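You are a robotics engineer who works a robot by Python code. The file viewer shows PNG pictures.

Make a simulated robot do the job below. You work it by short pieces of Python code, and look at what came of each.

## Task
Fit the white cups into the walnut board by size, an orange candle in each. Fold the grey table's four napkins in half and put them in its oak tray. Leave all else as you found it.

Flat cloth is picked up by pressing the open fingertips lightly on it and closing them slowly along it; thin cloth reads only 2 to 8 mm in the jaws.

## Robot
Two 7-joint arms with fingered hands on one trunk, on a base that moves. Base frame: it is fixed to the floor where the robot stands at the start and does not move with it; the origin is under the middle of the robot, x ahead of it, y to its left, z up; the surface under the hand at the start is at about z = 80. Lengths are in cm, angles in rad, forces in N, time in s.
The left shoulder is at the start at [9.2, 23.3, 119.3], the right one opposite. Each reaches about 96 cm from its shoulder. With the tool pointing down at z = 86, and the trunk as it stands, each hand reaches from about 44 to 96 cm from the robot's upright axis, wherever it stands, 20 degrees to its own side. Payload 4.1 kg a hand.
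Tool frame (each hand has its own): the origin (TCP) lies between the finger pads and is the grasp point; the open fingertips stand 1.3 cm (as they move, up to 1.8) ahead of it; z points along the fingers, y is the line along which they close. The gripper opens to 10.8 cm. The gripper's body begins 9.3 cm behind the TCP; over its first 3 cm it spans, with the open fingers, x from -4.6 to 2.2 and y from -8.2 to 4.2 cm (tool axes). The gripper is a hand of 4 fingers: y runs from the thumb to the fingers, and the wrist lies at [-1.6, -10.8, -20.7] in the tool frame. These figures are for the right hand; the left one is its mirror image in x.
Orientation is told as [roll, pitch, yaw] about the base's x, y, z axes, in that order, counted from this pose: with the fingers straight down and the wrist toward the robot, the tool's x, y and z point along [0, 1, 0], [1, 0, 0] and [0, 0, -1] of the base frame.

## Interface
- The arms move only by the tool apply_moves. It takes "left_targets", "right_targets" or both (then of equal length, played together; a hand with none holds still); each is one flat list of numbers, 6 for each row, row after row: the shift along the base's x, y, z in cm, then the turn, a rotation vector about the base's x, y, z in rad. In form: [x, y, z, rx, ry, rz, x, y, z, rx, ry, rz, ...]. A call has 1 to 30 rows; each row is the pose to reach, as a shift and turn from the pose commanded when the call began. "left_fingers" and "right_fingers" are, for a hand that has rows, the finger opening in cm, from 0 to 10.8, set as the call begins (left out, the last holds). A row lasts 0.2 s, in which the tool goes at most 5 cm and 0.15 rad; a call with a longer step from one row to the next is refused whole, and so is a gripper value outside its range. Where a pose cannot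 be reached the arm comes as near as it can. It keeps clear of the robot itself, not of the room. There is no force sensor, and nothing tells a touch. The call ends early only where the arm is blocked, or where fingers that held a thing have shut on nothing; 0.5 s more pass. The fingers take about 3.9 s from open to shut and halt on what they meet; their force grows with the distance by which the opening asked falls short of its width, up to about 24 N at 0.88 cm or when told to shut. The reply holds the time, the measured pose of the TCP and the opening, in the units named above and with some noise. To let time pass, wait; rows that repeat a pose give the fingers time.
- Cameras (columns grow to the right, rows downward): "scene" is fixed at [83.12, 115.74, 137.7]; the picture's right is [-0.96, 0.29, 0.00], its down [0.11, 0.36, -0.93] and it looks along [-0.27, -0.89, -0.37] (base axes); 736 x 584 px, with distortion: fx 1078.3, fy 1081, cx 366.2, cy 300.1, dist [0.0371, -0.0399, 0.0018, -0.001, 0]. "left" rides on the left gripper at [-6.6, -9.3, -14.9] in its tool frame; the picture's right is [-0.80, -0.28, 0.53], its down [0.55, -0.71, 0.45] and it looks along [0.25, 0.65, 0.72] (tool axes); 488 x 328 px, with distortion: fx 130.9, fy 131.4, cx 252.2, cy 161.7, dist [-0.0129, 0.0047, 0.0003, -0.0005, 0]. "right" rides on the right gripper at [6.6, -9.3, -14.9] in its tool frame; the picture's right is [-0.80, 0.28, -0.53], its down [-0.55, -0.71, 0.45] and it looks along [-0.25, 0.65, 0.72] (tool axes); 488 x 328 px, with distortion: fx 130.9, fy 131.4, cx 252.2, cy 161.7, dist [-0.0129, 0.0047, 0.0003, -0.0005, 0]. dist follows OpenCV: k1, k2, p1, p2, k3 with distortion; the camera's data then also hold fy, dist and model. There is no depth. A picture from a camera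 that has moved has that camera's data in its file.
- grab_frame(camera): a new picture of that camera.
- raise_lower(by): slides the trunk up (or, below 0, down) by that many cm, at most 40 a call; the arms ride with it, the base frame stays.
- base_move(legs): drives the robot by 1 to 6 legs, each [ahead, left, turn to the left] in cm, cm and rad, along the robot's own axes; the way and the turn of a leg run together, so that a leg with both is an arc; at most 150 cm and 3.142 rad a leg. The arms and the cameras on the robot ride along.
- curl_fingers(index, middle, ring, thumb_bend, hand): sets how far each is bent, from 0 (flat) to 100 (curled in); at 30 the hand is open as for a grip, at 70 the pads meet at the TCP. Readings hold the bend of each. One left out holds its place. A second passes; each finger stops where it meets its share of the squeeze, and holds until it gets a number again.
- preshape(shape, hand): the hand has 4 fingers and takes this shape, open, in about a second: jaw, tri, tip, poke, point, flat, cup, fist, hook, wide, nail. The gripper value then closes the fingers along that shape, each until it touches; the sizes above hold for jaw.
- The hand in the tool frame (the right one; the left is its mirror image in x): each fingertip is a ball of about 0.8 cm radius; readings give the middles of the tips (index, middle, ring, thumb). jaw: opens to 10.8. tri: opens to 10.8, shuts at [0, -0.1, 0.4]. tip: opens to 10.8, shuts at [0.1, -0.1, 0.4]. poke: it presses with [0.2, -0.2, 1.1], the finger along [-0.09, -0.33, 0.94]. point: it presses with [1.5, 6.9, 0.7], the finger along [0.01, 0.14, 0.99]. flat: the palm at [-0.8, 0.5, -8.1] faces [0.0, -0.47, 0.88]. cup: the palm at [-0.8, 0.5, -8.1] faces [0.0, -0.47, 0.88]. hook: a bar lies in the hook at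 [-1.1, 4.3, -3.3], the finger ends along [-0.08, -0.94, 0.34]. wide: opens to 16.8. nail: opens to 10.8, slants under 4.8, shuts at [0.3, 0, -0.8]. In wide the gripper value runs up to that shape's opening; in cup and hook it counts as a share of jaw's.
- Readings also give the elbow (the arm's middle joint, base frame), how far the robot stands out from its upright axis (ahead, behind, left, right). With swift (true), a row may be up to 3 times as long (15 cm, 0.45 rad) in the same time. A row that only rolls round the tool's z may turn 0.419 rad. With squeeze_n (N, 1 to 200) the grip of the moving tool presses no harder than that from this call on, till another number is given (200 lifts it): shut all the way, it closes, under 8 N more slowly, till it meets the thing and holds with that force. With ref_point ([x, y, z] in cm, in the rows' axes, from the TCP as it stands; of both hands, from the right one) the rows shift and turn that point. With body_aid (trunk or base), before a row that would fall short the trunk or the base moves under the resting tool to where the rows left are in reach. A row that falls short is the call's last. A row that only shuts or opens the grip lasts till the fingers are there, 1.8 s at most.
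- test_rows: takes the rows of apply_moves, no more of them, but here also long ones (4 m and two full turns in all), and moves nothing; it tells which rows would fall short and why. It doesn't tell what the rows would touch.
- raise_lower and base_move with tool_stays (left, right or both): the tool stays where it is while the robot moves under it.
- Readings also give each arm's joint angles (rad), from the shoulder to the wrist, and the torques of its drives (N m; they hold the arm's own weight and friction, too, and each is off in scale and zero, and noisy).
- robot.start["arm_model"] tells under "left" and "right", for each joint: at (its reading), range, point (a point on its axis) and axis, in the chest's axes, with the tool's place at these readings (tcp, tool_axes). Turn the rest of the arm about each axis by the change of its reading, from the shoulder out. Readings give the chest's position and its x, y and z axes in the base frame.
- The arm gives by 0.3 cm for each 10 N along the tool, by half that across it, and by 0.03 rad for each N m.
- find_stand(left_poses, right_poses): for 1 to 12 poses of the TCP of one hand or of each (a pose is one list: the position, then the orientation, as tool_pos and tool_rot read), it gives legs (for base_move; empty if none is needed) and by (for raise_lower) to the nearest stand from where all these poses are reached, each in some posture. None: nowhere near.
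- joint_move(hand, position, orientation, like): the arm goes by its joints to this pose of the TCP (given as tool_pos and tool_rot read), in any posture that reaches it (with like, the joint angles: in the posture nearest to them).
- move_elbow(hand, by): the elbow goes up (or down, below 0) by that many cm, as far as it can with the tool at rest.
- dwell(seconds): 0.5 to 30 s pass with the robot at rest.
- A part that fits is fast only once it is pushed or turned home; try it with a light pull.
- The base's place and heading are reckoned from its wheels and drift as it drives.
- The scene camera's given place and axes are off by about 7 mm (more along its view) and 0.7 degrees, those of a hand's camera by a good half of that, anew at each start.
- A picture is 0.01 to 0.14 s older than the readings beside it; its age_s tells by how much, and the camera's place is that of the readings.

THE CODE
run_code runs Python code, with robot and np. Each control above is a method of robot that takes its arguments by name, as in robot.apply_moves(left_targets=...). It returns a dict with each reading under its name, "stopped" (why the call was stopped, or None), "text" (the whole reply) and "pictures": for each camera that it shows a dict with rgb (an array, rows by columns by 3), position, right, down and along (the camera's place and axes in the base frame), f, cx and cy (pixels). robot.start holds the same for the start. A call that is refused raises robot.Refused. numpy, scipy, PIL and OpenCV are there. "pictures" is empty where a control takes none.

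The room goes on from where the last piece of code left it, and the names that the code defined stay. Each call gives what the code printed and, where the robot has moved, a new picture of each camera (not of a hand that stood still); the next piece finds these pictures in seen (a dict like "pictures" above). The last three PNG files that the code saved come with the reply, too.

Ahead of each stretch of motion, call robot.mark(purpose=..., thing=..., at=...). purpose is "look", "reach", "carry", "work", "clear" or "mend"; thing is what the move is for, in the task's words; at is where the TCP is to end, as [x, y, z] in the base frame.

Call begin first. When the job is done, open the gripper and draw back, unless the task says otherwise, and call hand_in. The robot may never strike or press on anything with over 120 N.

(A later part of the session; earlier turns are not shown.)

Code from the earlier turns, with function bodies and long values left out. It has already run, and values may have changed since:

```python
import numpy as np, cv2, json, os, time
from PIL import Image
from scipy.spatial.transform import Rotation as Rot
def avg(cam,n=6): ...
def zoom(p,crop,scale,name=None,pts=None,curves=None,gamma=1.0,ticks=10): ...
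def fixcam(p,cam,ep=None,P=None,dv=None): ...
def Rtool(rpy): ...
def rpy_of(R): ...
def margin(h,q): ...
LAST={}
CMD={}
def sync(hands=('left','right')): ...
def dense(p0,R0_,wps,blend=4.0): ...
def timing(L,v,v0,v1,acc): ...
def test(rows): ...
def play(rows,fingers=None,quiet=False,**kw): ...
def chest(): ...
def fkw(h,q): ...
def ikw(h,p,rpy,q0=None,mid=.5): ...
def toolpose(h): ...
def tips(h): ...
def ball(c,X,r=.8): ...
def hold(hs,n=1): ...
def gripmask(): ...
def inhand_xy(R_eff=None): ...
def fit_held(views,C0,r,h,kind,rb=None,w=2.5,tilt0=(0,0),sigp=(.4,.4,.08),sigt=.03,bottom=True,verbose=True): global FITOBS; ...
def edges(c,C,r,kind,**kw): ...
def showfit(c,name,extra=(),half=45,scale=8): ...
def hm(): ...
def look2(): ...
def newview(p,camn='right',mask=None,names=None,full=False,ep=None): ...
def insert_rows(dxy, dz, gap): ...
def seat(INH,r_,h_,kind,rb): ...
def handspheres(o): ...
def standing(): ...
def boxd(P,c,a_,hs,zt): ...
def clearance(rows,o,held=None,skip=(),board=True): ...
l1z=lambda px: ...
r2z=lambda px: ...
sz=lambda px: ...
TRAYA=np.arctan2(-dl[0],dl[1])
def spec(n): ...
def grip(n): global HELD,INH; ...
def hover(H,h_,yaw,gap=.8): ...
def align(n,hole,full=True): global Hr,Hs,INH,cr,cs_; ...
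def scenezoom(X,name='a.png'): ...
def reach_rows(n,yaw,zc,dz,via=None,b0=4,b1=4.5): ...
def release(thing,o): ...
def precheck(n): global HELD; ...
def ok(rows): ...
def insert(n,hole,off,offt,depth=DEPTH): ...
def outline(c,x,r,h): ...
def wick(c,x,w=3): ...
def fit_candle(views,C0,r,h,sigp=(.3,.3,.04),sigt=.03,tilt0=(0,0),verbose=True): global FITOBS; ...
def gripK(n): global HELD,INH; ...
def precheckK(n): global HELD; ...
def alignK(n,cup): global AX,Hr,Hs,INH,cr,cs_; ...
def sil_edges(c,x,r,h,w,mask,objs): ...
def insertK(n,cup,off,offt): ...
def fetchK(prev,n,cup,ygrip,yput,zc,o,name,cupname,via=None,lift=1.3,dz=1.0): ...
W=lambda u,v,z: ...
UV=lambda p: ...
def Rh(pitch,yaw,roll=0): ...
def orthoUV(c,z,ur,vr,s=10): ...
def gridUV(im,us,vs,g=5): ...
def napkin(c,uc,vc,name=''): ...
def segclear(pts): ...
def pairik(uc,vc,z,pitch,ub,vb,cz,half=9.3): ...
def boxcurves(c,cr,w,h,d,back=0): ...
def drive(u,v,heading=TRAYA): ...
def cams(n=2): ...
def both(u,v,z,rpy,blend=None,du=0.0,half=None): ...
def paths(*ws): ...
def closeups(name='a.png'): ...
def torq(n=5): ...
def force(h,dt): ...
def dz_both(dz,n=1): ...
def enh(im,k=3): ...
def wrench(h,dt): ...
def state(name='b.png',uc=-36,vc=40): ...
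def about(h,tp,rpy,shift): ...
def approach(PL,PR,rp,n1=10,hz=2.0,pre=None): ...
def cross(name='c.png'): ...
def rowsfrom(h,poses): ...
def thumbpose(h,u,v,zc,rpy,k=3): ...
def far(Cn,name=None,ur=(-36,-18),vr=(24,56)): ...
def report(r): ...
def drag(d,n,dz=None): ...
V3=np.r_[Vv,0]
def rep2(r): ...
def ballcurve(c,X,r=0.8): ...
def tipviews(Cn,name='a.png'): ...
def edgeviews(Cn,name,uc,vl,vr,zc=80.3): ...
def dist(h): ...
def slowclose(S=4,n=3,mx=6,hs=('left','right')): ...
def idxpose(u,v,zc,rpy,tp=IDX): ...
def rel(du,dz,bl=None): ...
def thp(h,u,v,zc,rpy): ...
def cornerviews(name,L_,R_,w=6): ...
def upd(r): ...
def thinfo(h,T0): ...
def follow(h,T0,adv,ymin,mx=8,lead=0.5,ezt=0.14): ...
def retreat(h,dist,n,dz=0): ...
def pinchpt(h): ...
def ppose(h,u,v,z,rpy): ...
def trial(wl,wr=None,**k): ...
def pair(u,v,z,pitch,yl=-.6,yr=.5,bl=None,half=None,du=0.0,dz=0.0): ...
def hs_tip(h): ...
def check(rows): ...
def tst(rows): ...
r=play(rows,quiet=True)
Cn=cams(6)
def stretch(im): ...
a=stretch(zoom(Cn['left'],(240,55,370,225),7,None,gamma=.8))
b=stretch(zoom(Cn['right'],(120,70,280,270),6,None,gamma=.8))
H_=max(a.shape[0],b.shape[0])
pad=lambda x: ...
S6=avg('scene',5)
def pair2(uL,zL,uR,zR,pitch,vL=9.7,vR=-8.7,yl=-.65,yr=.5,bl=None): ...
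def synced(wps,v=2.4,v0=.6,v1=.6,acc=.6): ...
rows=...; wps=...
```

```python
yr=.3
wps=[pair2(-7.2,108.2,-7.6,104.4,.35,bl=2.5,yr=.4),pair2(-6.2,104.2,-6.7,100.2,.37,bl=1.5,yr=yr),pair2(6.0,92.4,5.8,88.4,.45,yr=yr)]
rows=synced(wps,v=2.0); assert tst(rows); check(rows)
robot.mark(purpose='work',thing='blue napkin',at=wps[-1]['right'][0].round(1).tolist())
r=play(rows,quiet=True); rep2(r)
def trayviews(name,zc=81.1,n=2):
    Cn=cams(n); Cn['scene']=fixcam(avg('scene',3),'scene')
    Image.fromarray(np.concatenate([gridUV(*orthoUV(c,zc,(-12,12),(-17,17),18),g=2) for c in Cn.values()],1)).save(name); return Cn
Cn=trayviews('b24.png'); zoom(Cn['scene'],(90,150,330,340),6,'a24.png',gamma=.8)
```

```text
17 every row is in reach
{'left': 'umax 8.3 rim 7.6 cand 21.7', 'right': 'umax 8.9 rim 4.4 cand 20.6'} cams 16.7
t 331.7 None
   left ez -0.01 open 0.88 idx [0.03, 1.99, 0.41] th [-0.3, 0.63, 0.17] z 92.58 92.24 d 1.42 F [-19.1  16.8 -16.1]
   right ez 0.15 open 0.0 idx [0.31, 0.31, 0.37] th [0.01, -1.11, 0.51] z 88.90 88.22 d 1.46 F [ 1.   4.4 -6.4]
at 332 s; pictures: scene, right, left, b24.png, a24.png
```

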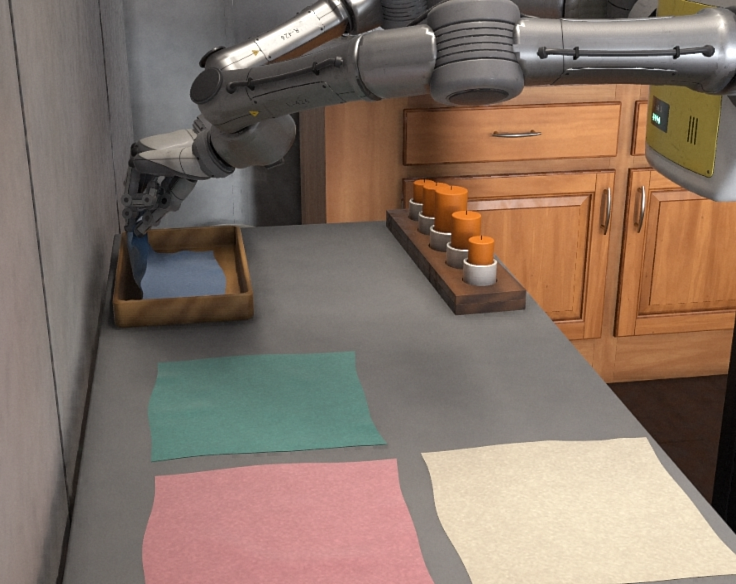

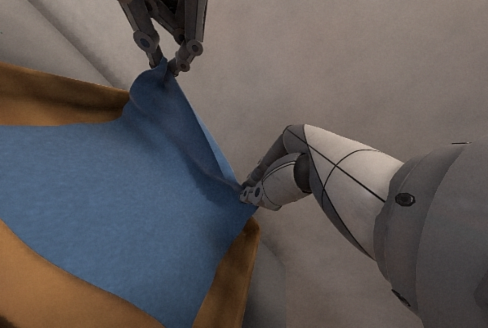

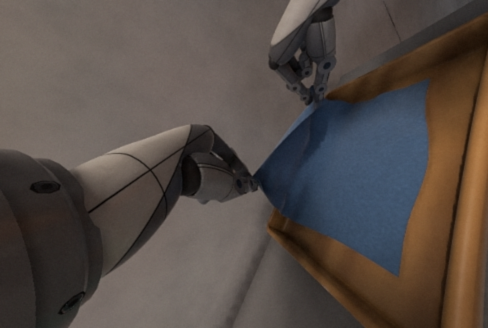

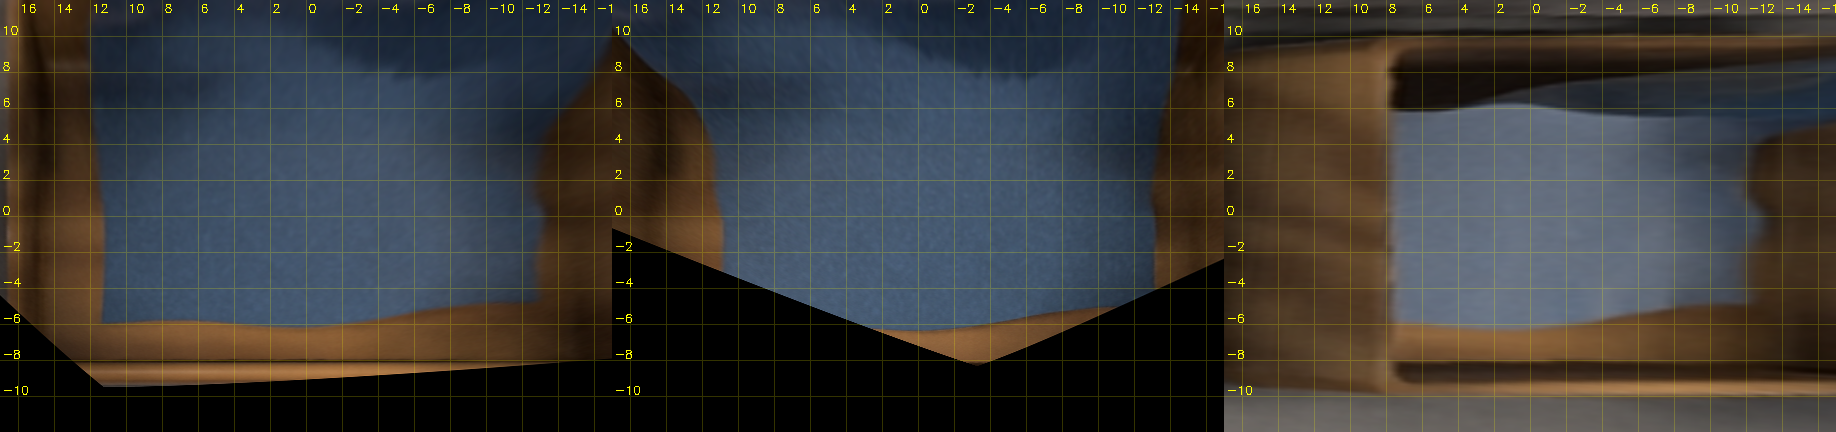

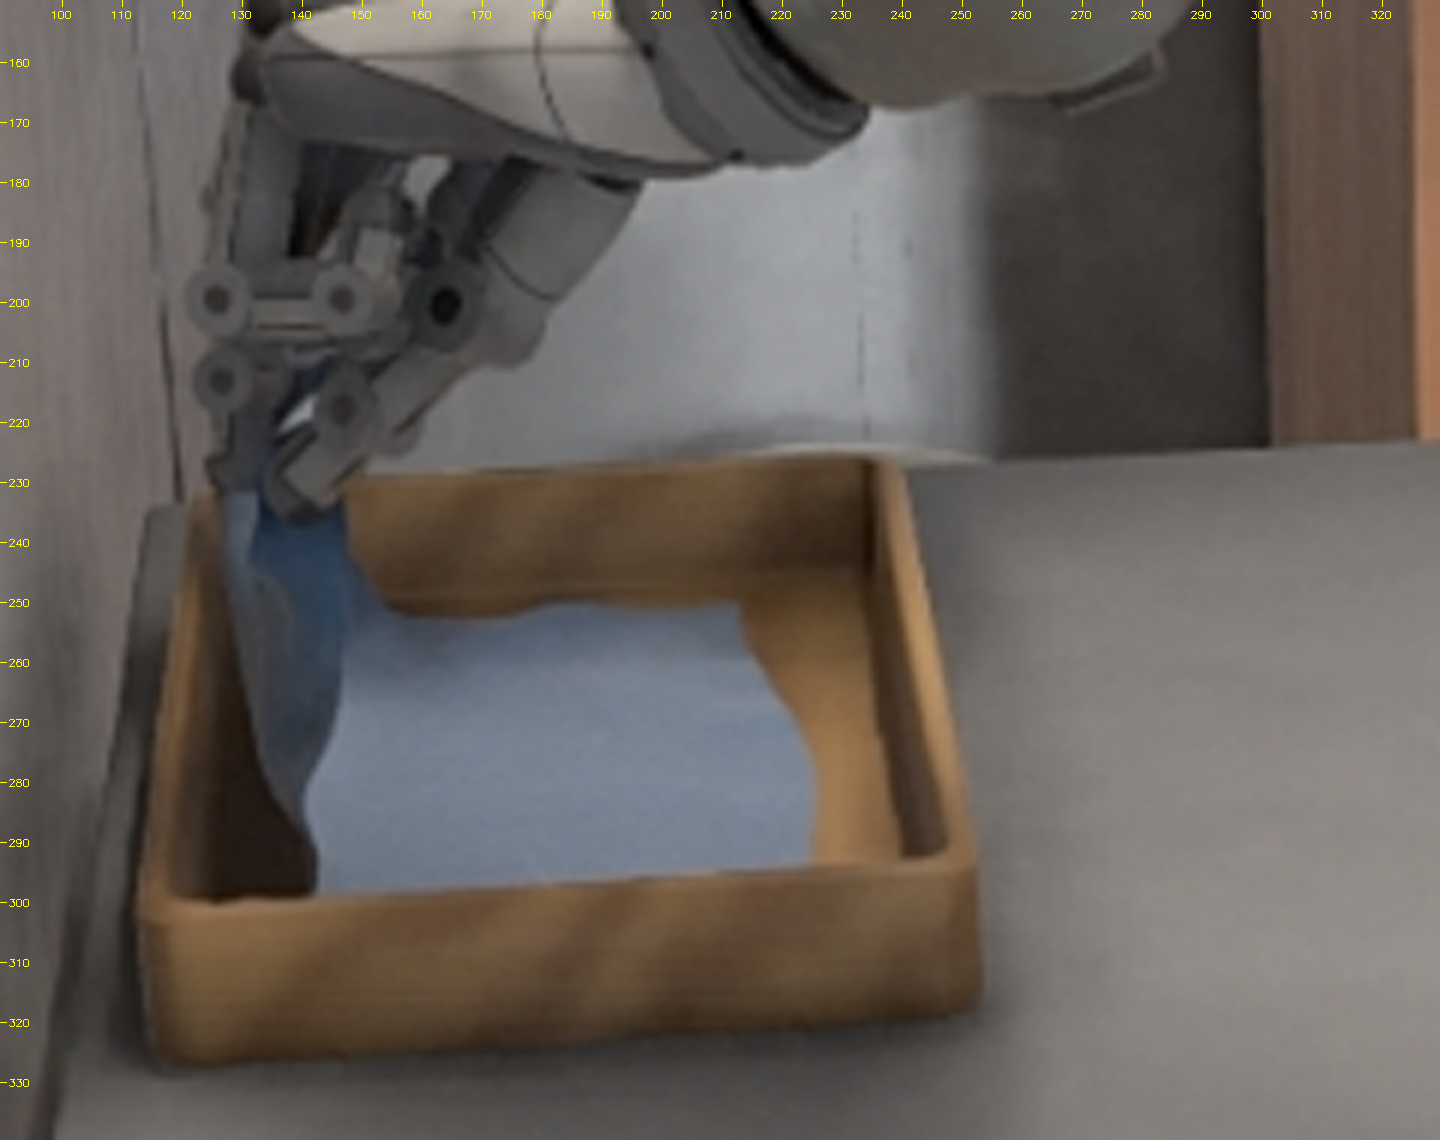

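```python
wps=[pair2(-4.4,83.2,-1.0,84.4,.12,vL=9.3,vR=-9.3,yr=yr,bl=.8),pair2(-4.2,82.6,-0.5,83.5,.1,vL=9.3,vR=-9.3,yr=yr)]
rows=synced(wps,v=1.7,v0=.5,v1=.3,acc=.45); assert tst(rows); check(rows)
robot.mark(purpose='work',thing='blue napkin',at=wps[-1]['right'][0].round(1).tolist())
r=play(rows,quiet=True); rep2(r)
Cn=trayviews('b25.png'); zoom(Cn['scene'],(90,180,290,340),7,'a25.png',gamma=.8); cross('c25.png')
```

```text
11 every row is in reach
{'left': 'umax 7.8 rim 0.5 cand 16.8', 'right': 'umax 8.6 rim 4.0 cand 21.7'} cams 16.6
t 334.8 None
   left ez -0.01 open 0.89 idx [0.03, 1.99, 0.41] th [-0.39, 0.56, 0.13] z 82.53 82.66 d 1.52 F [-14.   16.3 -12.6]
   right ez -0.05 open 0.0 idx [0.38, 0.34, 0.41] th [0.05, -1.03, 0.42] z 83.53 83.40 d 1.41 F [ 4.8  4.2 -8.3]
at 335 s; pictures: scene, right, left, b25.png, a25.png, c25.png
```

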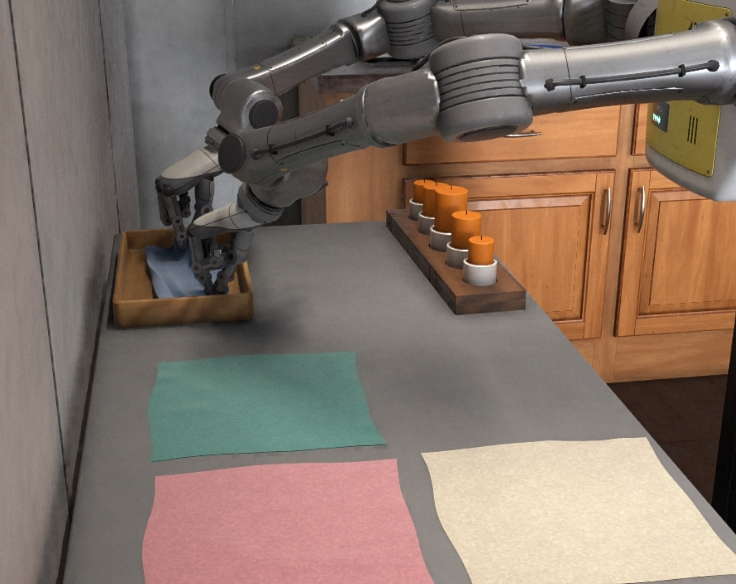

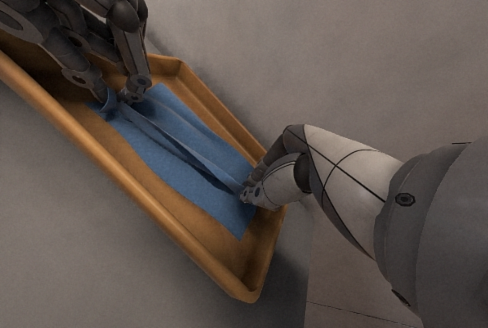

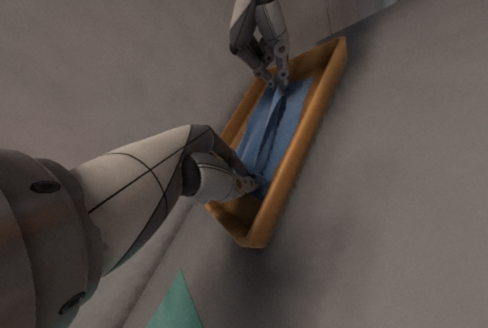

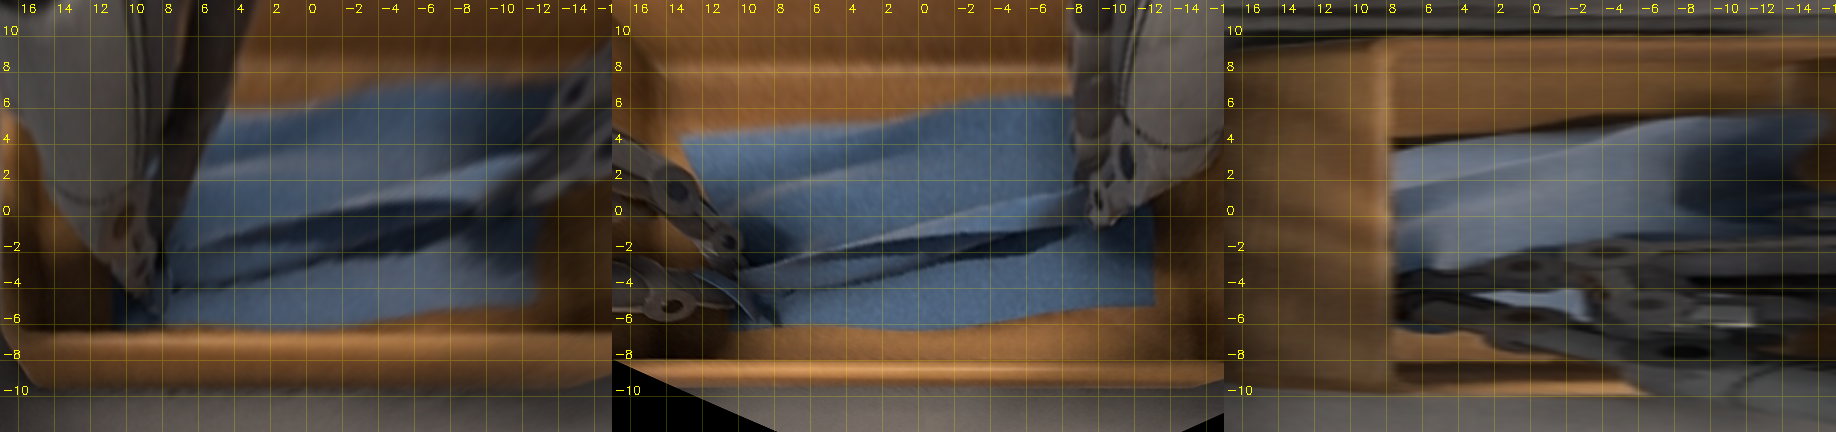

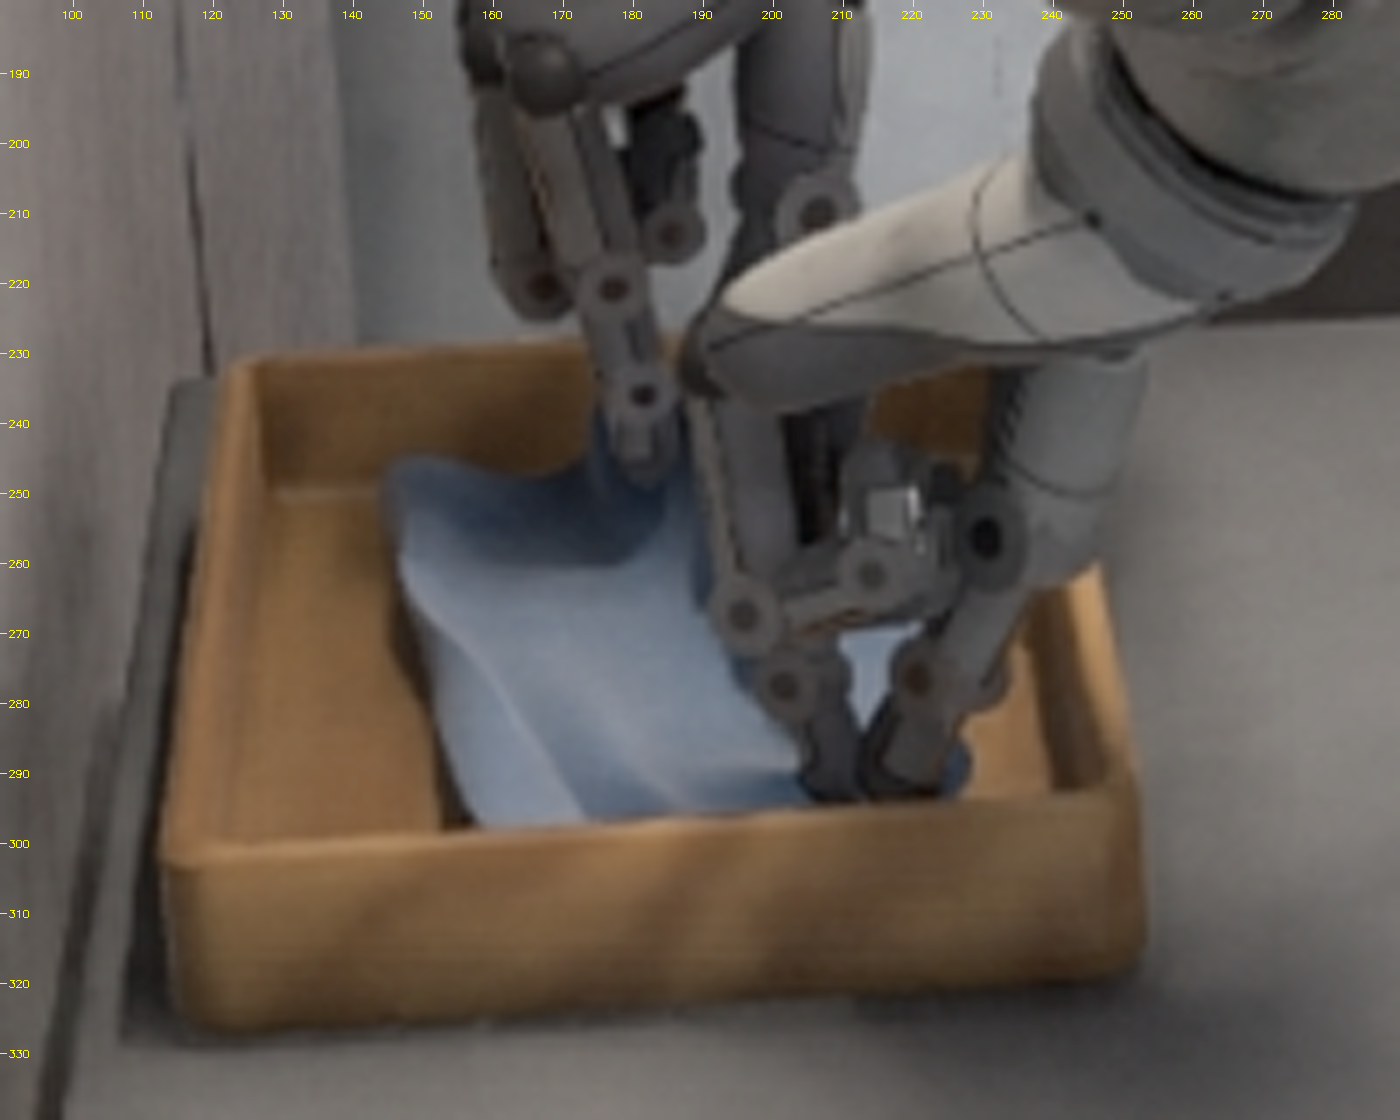

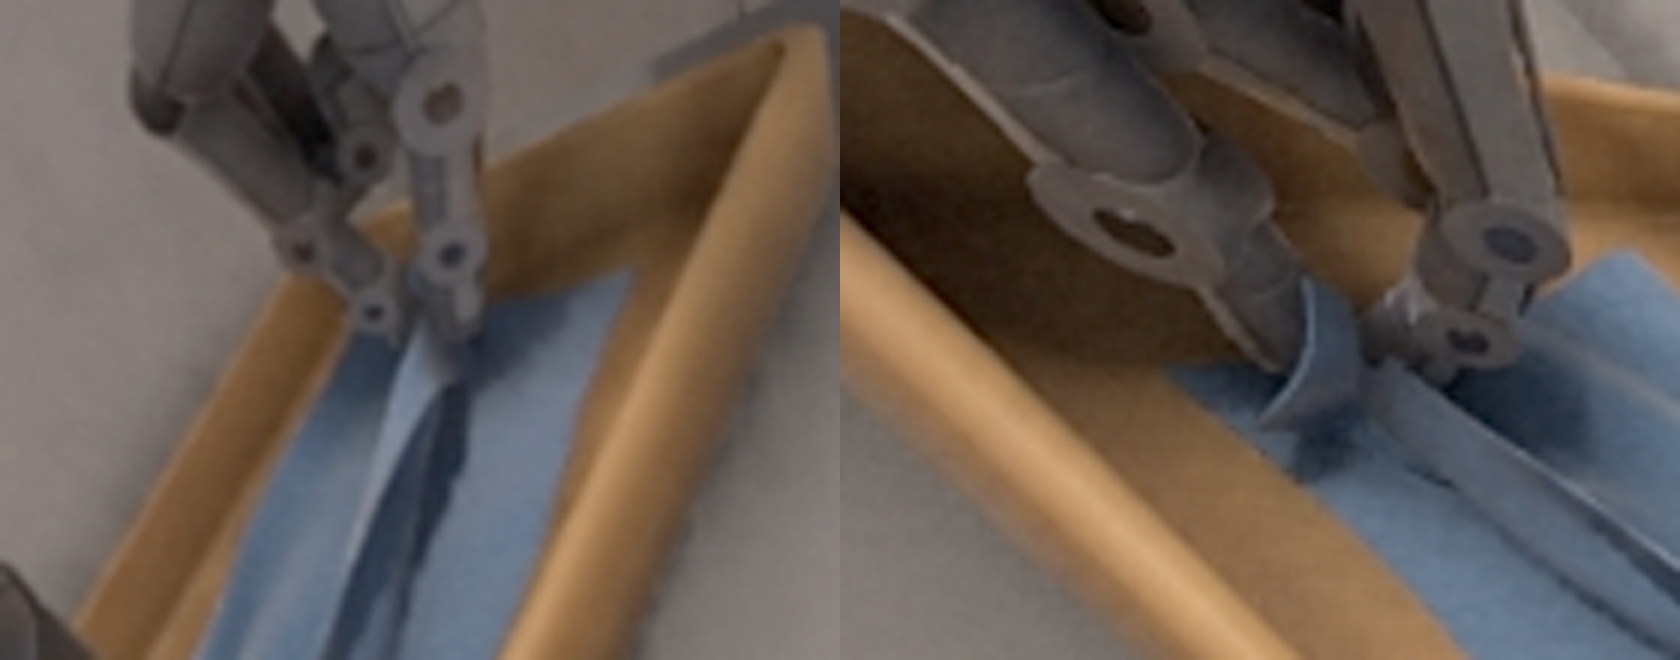

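```python
import inspect
Cn=trayviews('t100.png')
Image.fromarray(Cn['scene']['rgb'].astype(np.uint8)).save('s100.png')
Image.fromarray(np.concatenate([cv2.resize(Cn[h]['rgb'].astype(np.uint8),None,fx=2,fy=2,interpolation=cv2.INTER_CUBIC) for h in ('left','right')],0)).save('h100.png')
```

```text
at 335 s; pictures: t100.png, s100.png, h100.png
```

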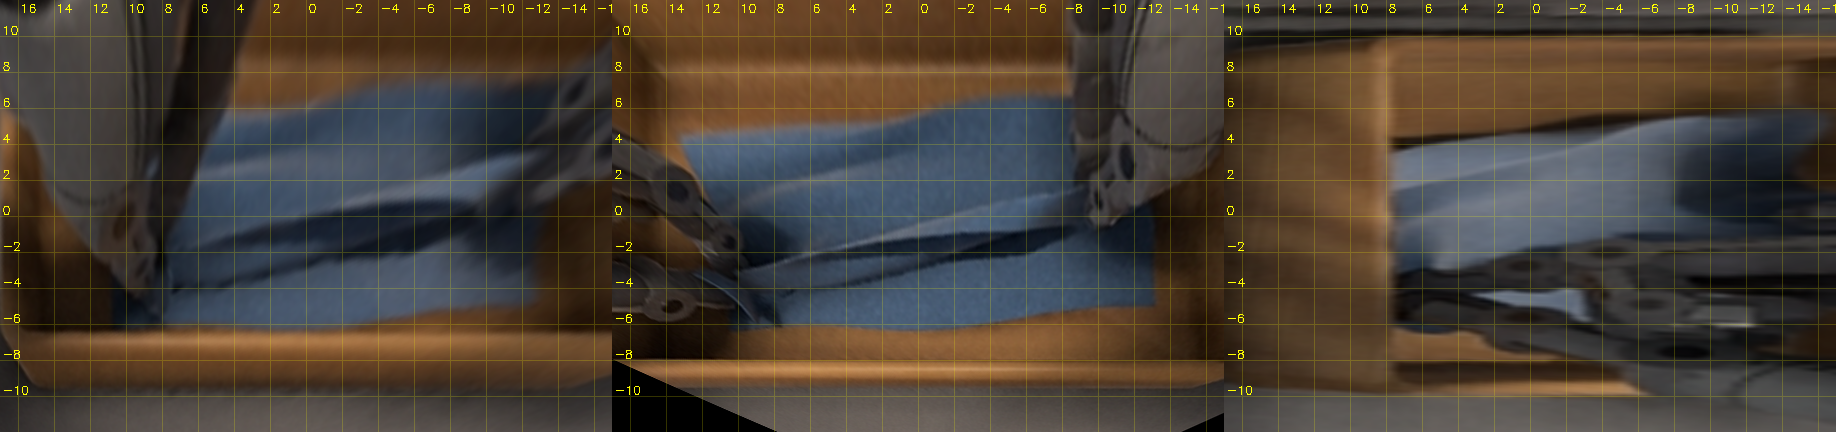

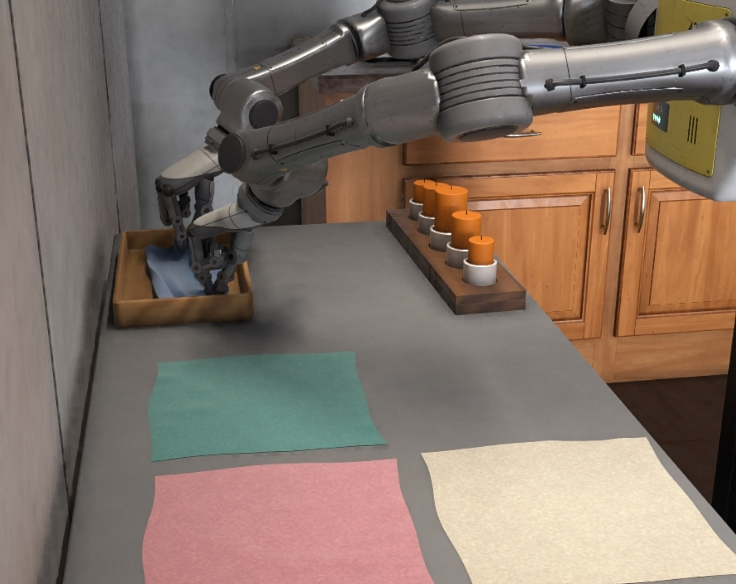

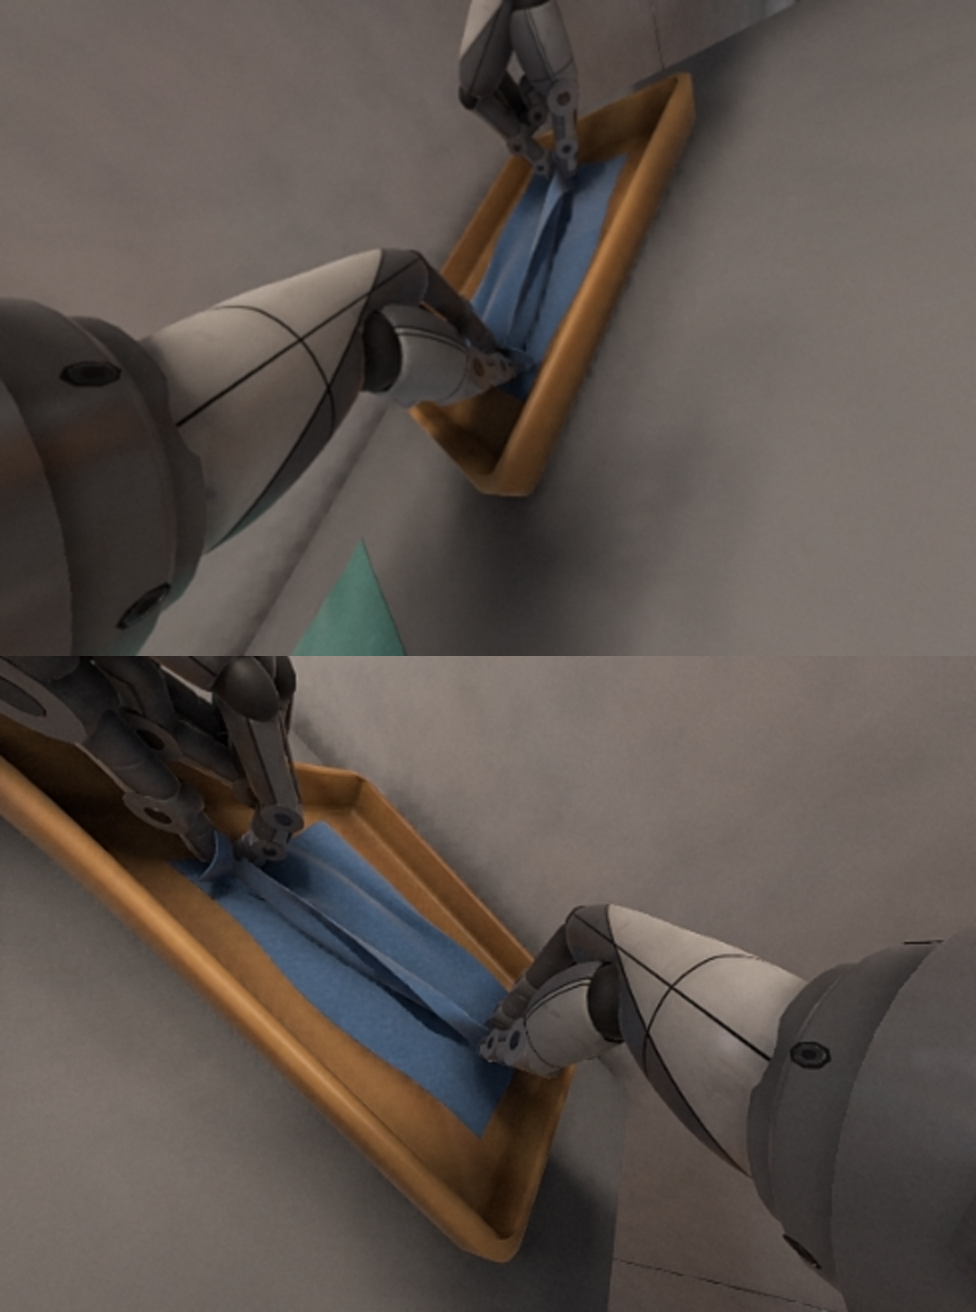

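```python
for h in ('left','right'): print(h,dist(h),[ (UV(t[:2]).round(1),t[2].round(2)) for t in tips(h)[[0,3]]])
Cn=cams(6)
Image.fromarray(np.concatenate([zoom(Cn['left'],(200,60,320,220),7,None,gamma=.7,ticks=0),zoom(Cn['right'],(70,60,270,220),7,None,gamma=.7,ticks=0)],1)).save('z101.png')
s=avg('scene',6); Image.fromarray(zoom(s,(105,200,275,335),8,None,gamma=.8,ticks=0)).save('s101.png')
```

```text
left 1.516476178513861 [(array([-3.4,  8.9]), np.float64(82.53)), (array([-4.8,  9.4]), np.float64(82.66))]
right 1.4092196422133814 [(array([ 0.1, -9. ]), np.float64(83.53)), (array([-1.2, -9.7]), np.float64(83.4))]
at 335 s; pictures: s101.png
```

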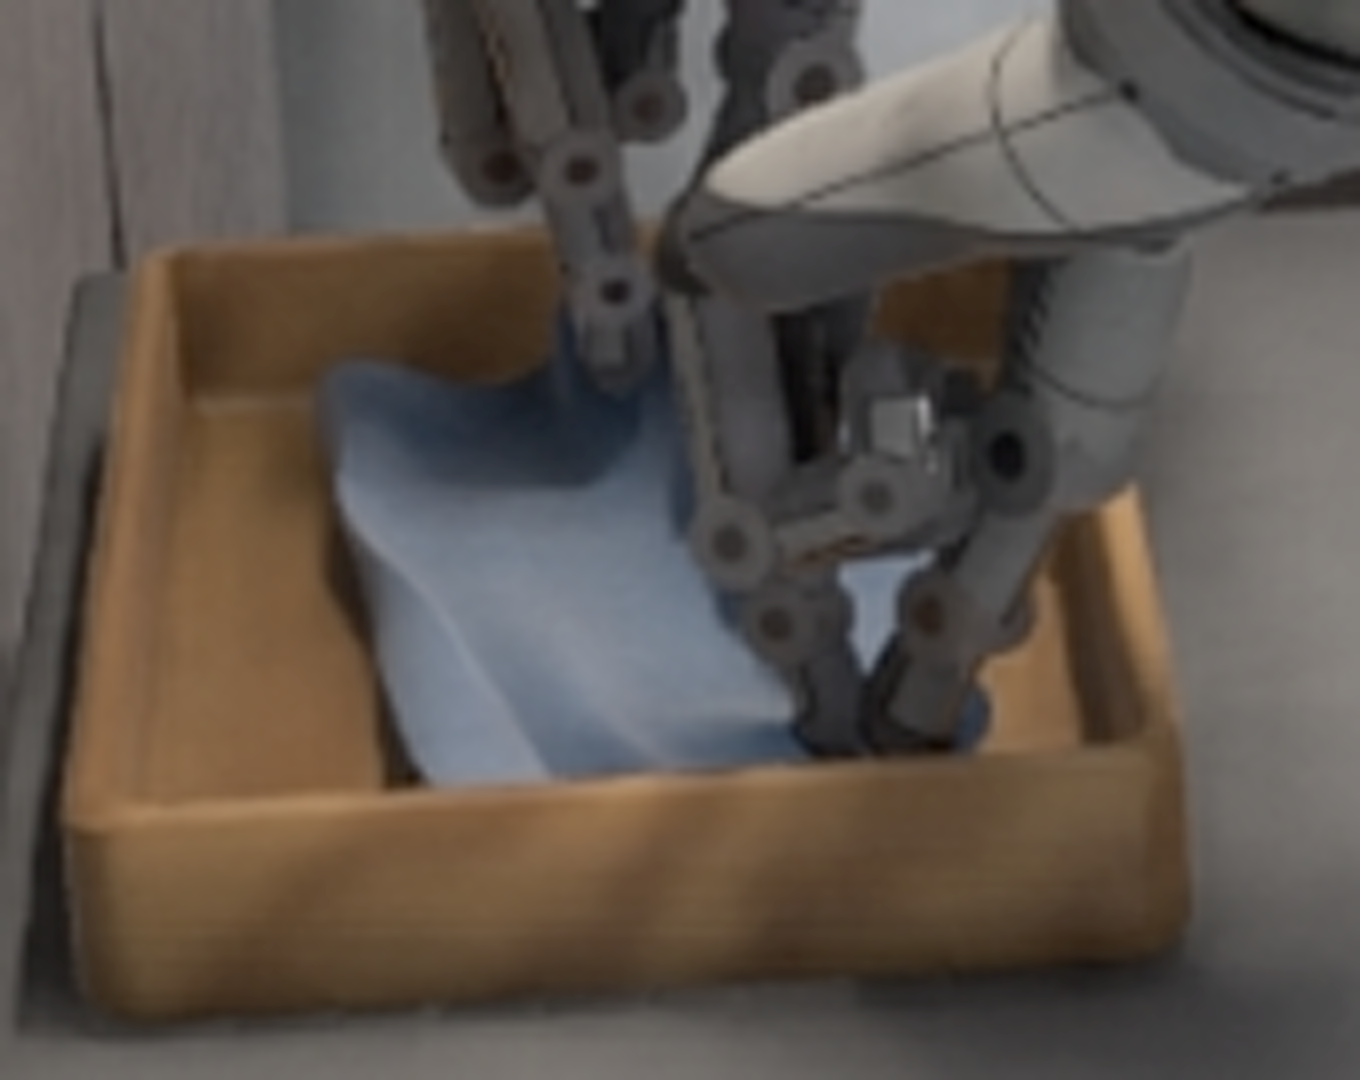

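```python
import os
print(os.getcwd(), os.path.exists('z101.png'))
a=zoom(Cn['left'],(200,60,320,220),7,None,gamma=.7,ticks=0); b=zoom(Cn['right'],(70,60,270,220),7,None,gamma=.7,ticks=0)
Image.fromarray(a).save('za102.png'); Image.fromarray(b).save('zb102.png')
```

```text
/workdir/runs/start0 True
at 335 s; pictures: za102.png, zb102.png
```

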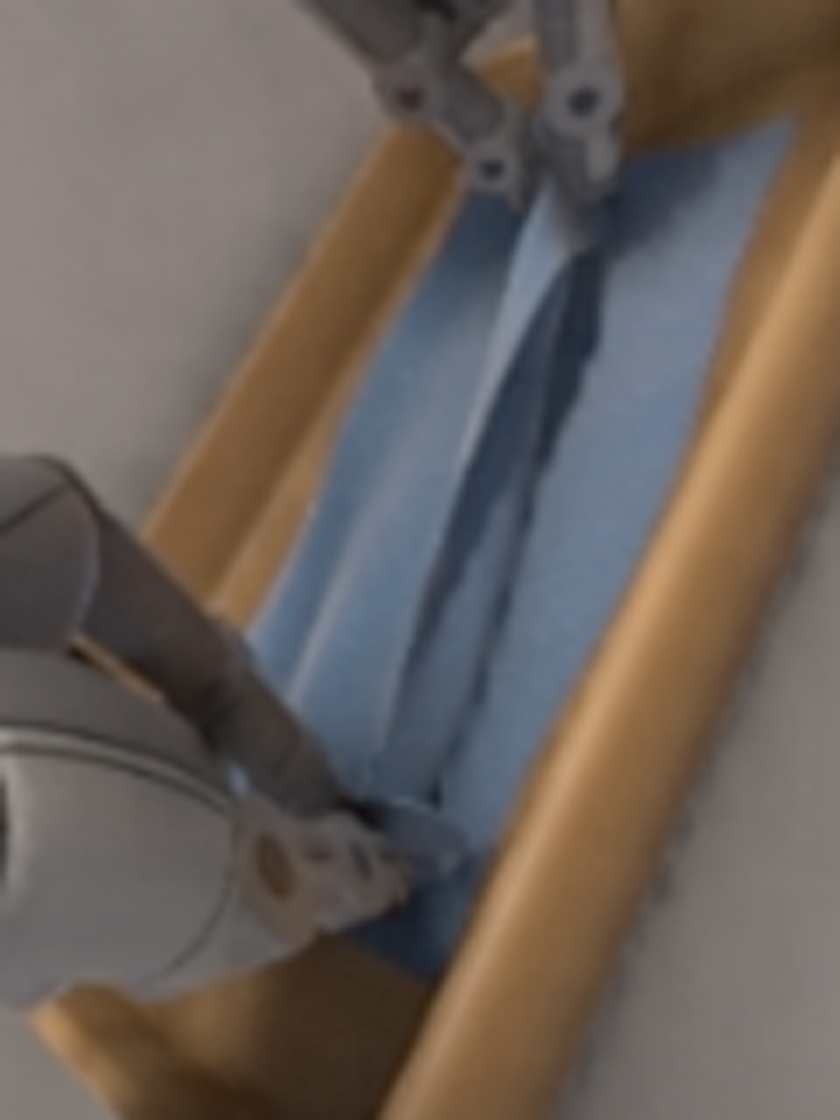

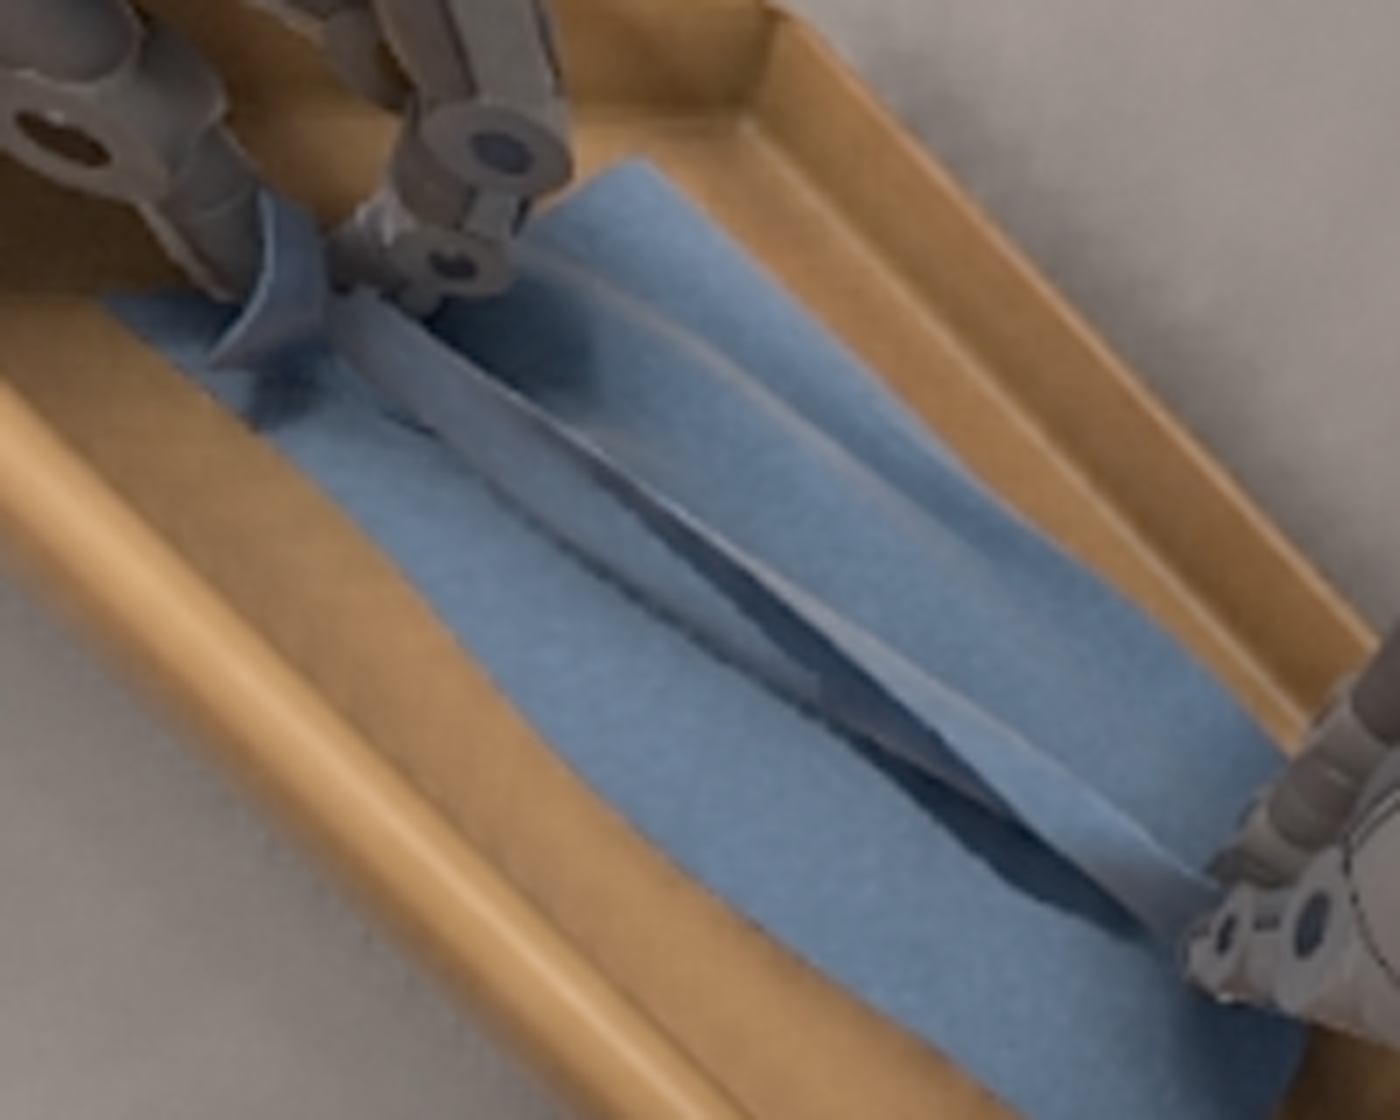

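```python
PP={h:pinchpt(h) for h in ('left','right')}
w=pair2(-4.0,84.0,-2.2,86.6,0.1,vL=9.3,vR=-9.3,yl=-.65,yr=.3)
w0=pair2(-4.0,83.5,-0.8,85.6,0.1,vL=9.3,vR=-9.3,yl=-.65,yr=.3,bl=1.0)
rows=synced([w0,w],v=1.0,v0=.5,v1=.4); check(rows)
if tst(rows):
    robot.mark(purpose='mend',thing='blue napkin hem',at=w['right'][0].round(1).tolist())
    r=play(rows); print({h:round(dist(h),2) for h in PP})
    Cn=cams(5)
    Image.fromarray(np.concatenate([zoom(Cn['left'],(200,60,320,220),5,None,gamma=.7,ticks=0),zoom(Cn['right'],(70,70,270,230),5,None,gamma=.7,ticks=0)],1)).save('za103.png')
    s=avg('scene',4); Image.fromarray(zoom(s,(105,200,275,335),5,None,gamma=.8,ticks=0)).save('s103.png')
```

```text
{'left': 'umax 0.0 rim 0.6 cand 16.9', 'right': 'umax 4.5 rim 4.1 cand 21.7'} cams 17.1
5 right hand would fall short: row 1, 2 (row 1: joint 7 at its end (1 is at the shoulder); short by 0.6 cm and 0.017 rad; another posture of the arm reaches the last pose; with body_aid the robot looks for a place from which the rows are in reach)
at 335 s; pictures: scene
```

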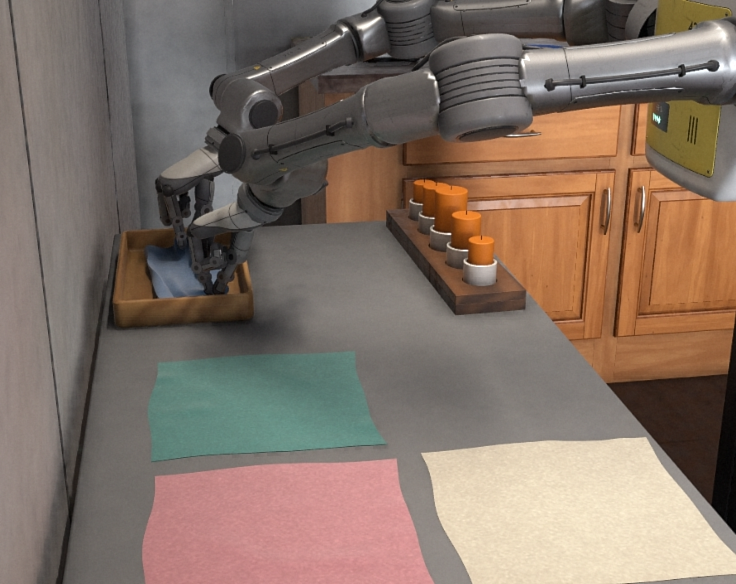

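```python
for yr in (.22,.15,.08):
    w=pair2(-4.0,84.0,-2.2,86.6,0.1,vL=9.3,vR=-9.3,yl=-.65,yr=yr)
    w0=pair2(-4.0,83.5,-0.8,85.4,0.1,vL=9.3,vR=-9.3,yl=-.65,yr=yr,bl=1.0)
    rows=synced([w0,w],v=1.2,v0=.6,v1=.4); check(rows)
    if tst(rows): break
else: raise SystemExit
YR=yr
robot.mark(purpose='mend',thing='blue napkin hem',at=w['right'][0].round(1).tolist())
r=play(rows); print({h:round(dist(h),2) for h in PP})
Cn=cams(5)
Image.fromarray(np.concatenate([zoom(Cn['left'],(200,60,320,220),5,None,gamma=.7,ticks=0),zoom(Cn['right'],(70,70,270,230),5,None,gamma=.7,ticks=0)],1)).save('za103.png')
s=avg('scene',4); Image.fromarray(zoom(s,(105,200,275,335),5,None,gamma=.8,ticks=0)).save('s103.png')
```

```text
{'left': 'umax 0.0 rim 0.6 cand 16.9', 'right': 'umax 4.4 rim 4.1 cand 21.7'} cams 16.4
5 every row is in reach
t=336.3 stopped=None base=[-12.77, -12.64, -0.125]
 left pos [62.48, -28.31, 84.16] rot [0.058, -0.084, -0.766] open 0.89 bend [61.0, 100.0, 100.0, 70.0] q [ 1.52  0.44 -1.69  1.   -1.67  0.52 -2.75]
 right pos [63.2, -48.12, 86.89] rot [-0.019, -0.096, 0.103] open 0.0 bend [69.0, 100.0, 100.0, 70.0] q [ 1.35  0.98 -1.53  1.18 -1.74  0.56 -2.72]
   err left [ 0.06 -0.27 -0.02] [-0.005 -0.001  0.002]
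   err right [-0.   -0.21 -0.16] [ 0.003  0.002 -0.002]
{'left': np.float64(1.52), 'right': np.float64(1.41)}
at 336 s; pictures: scene, right, left, za103.png, s103.png
```

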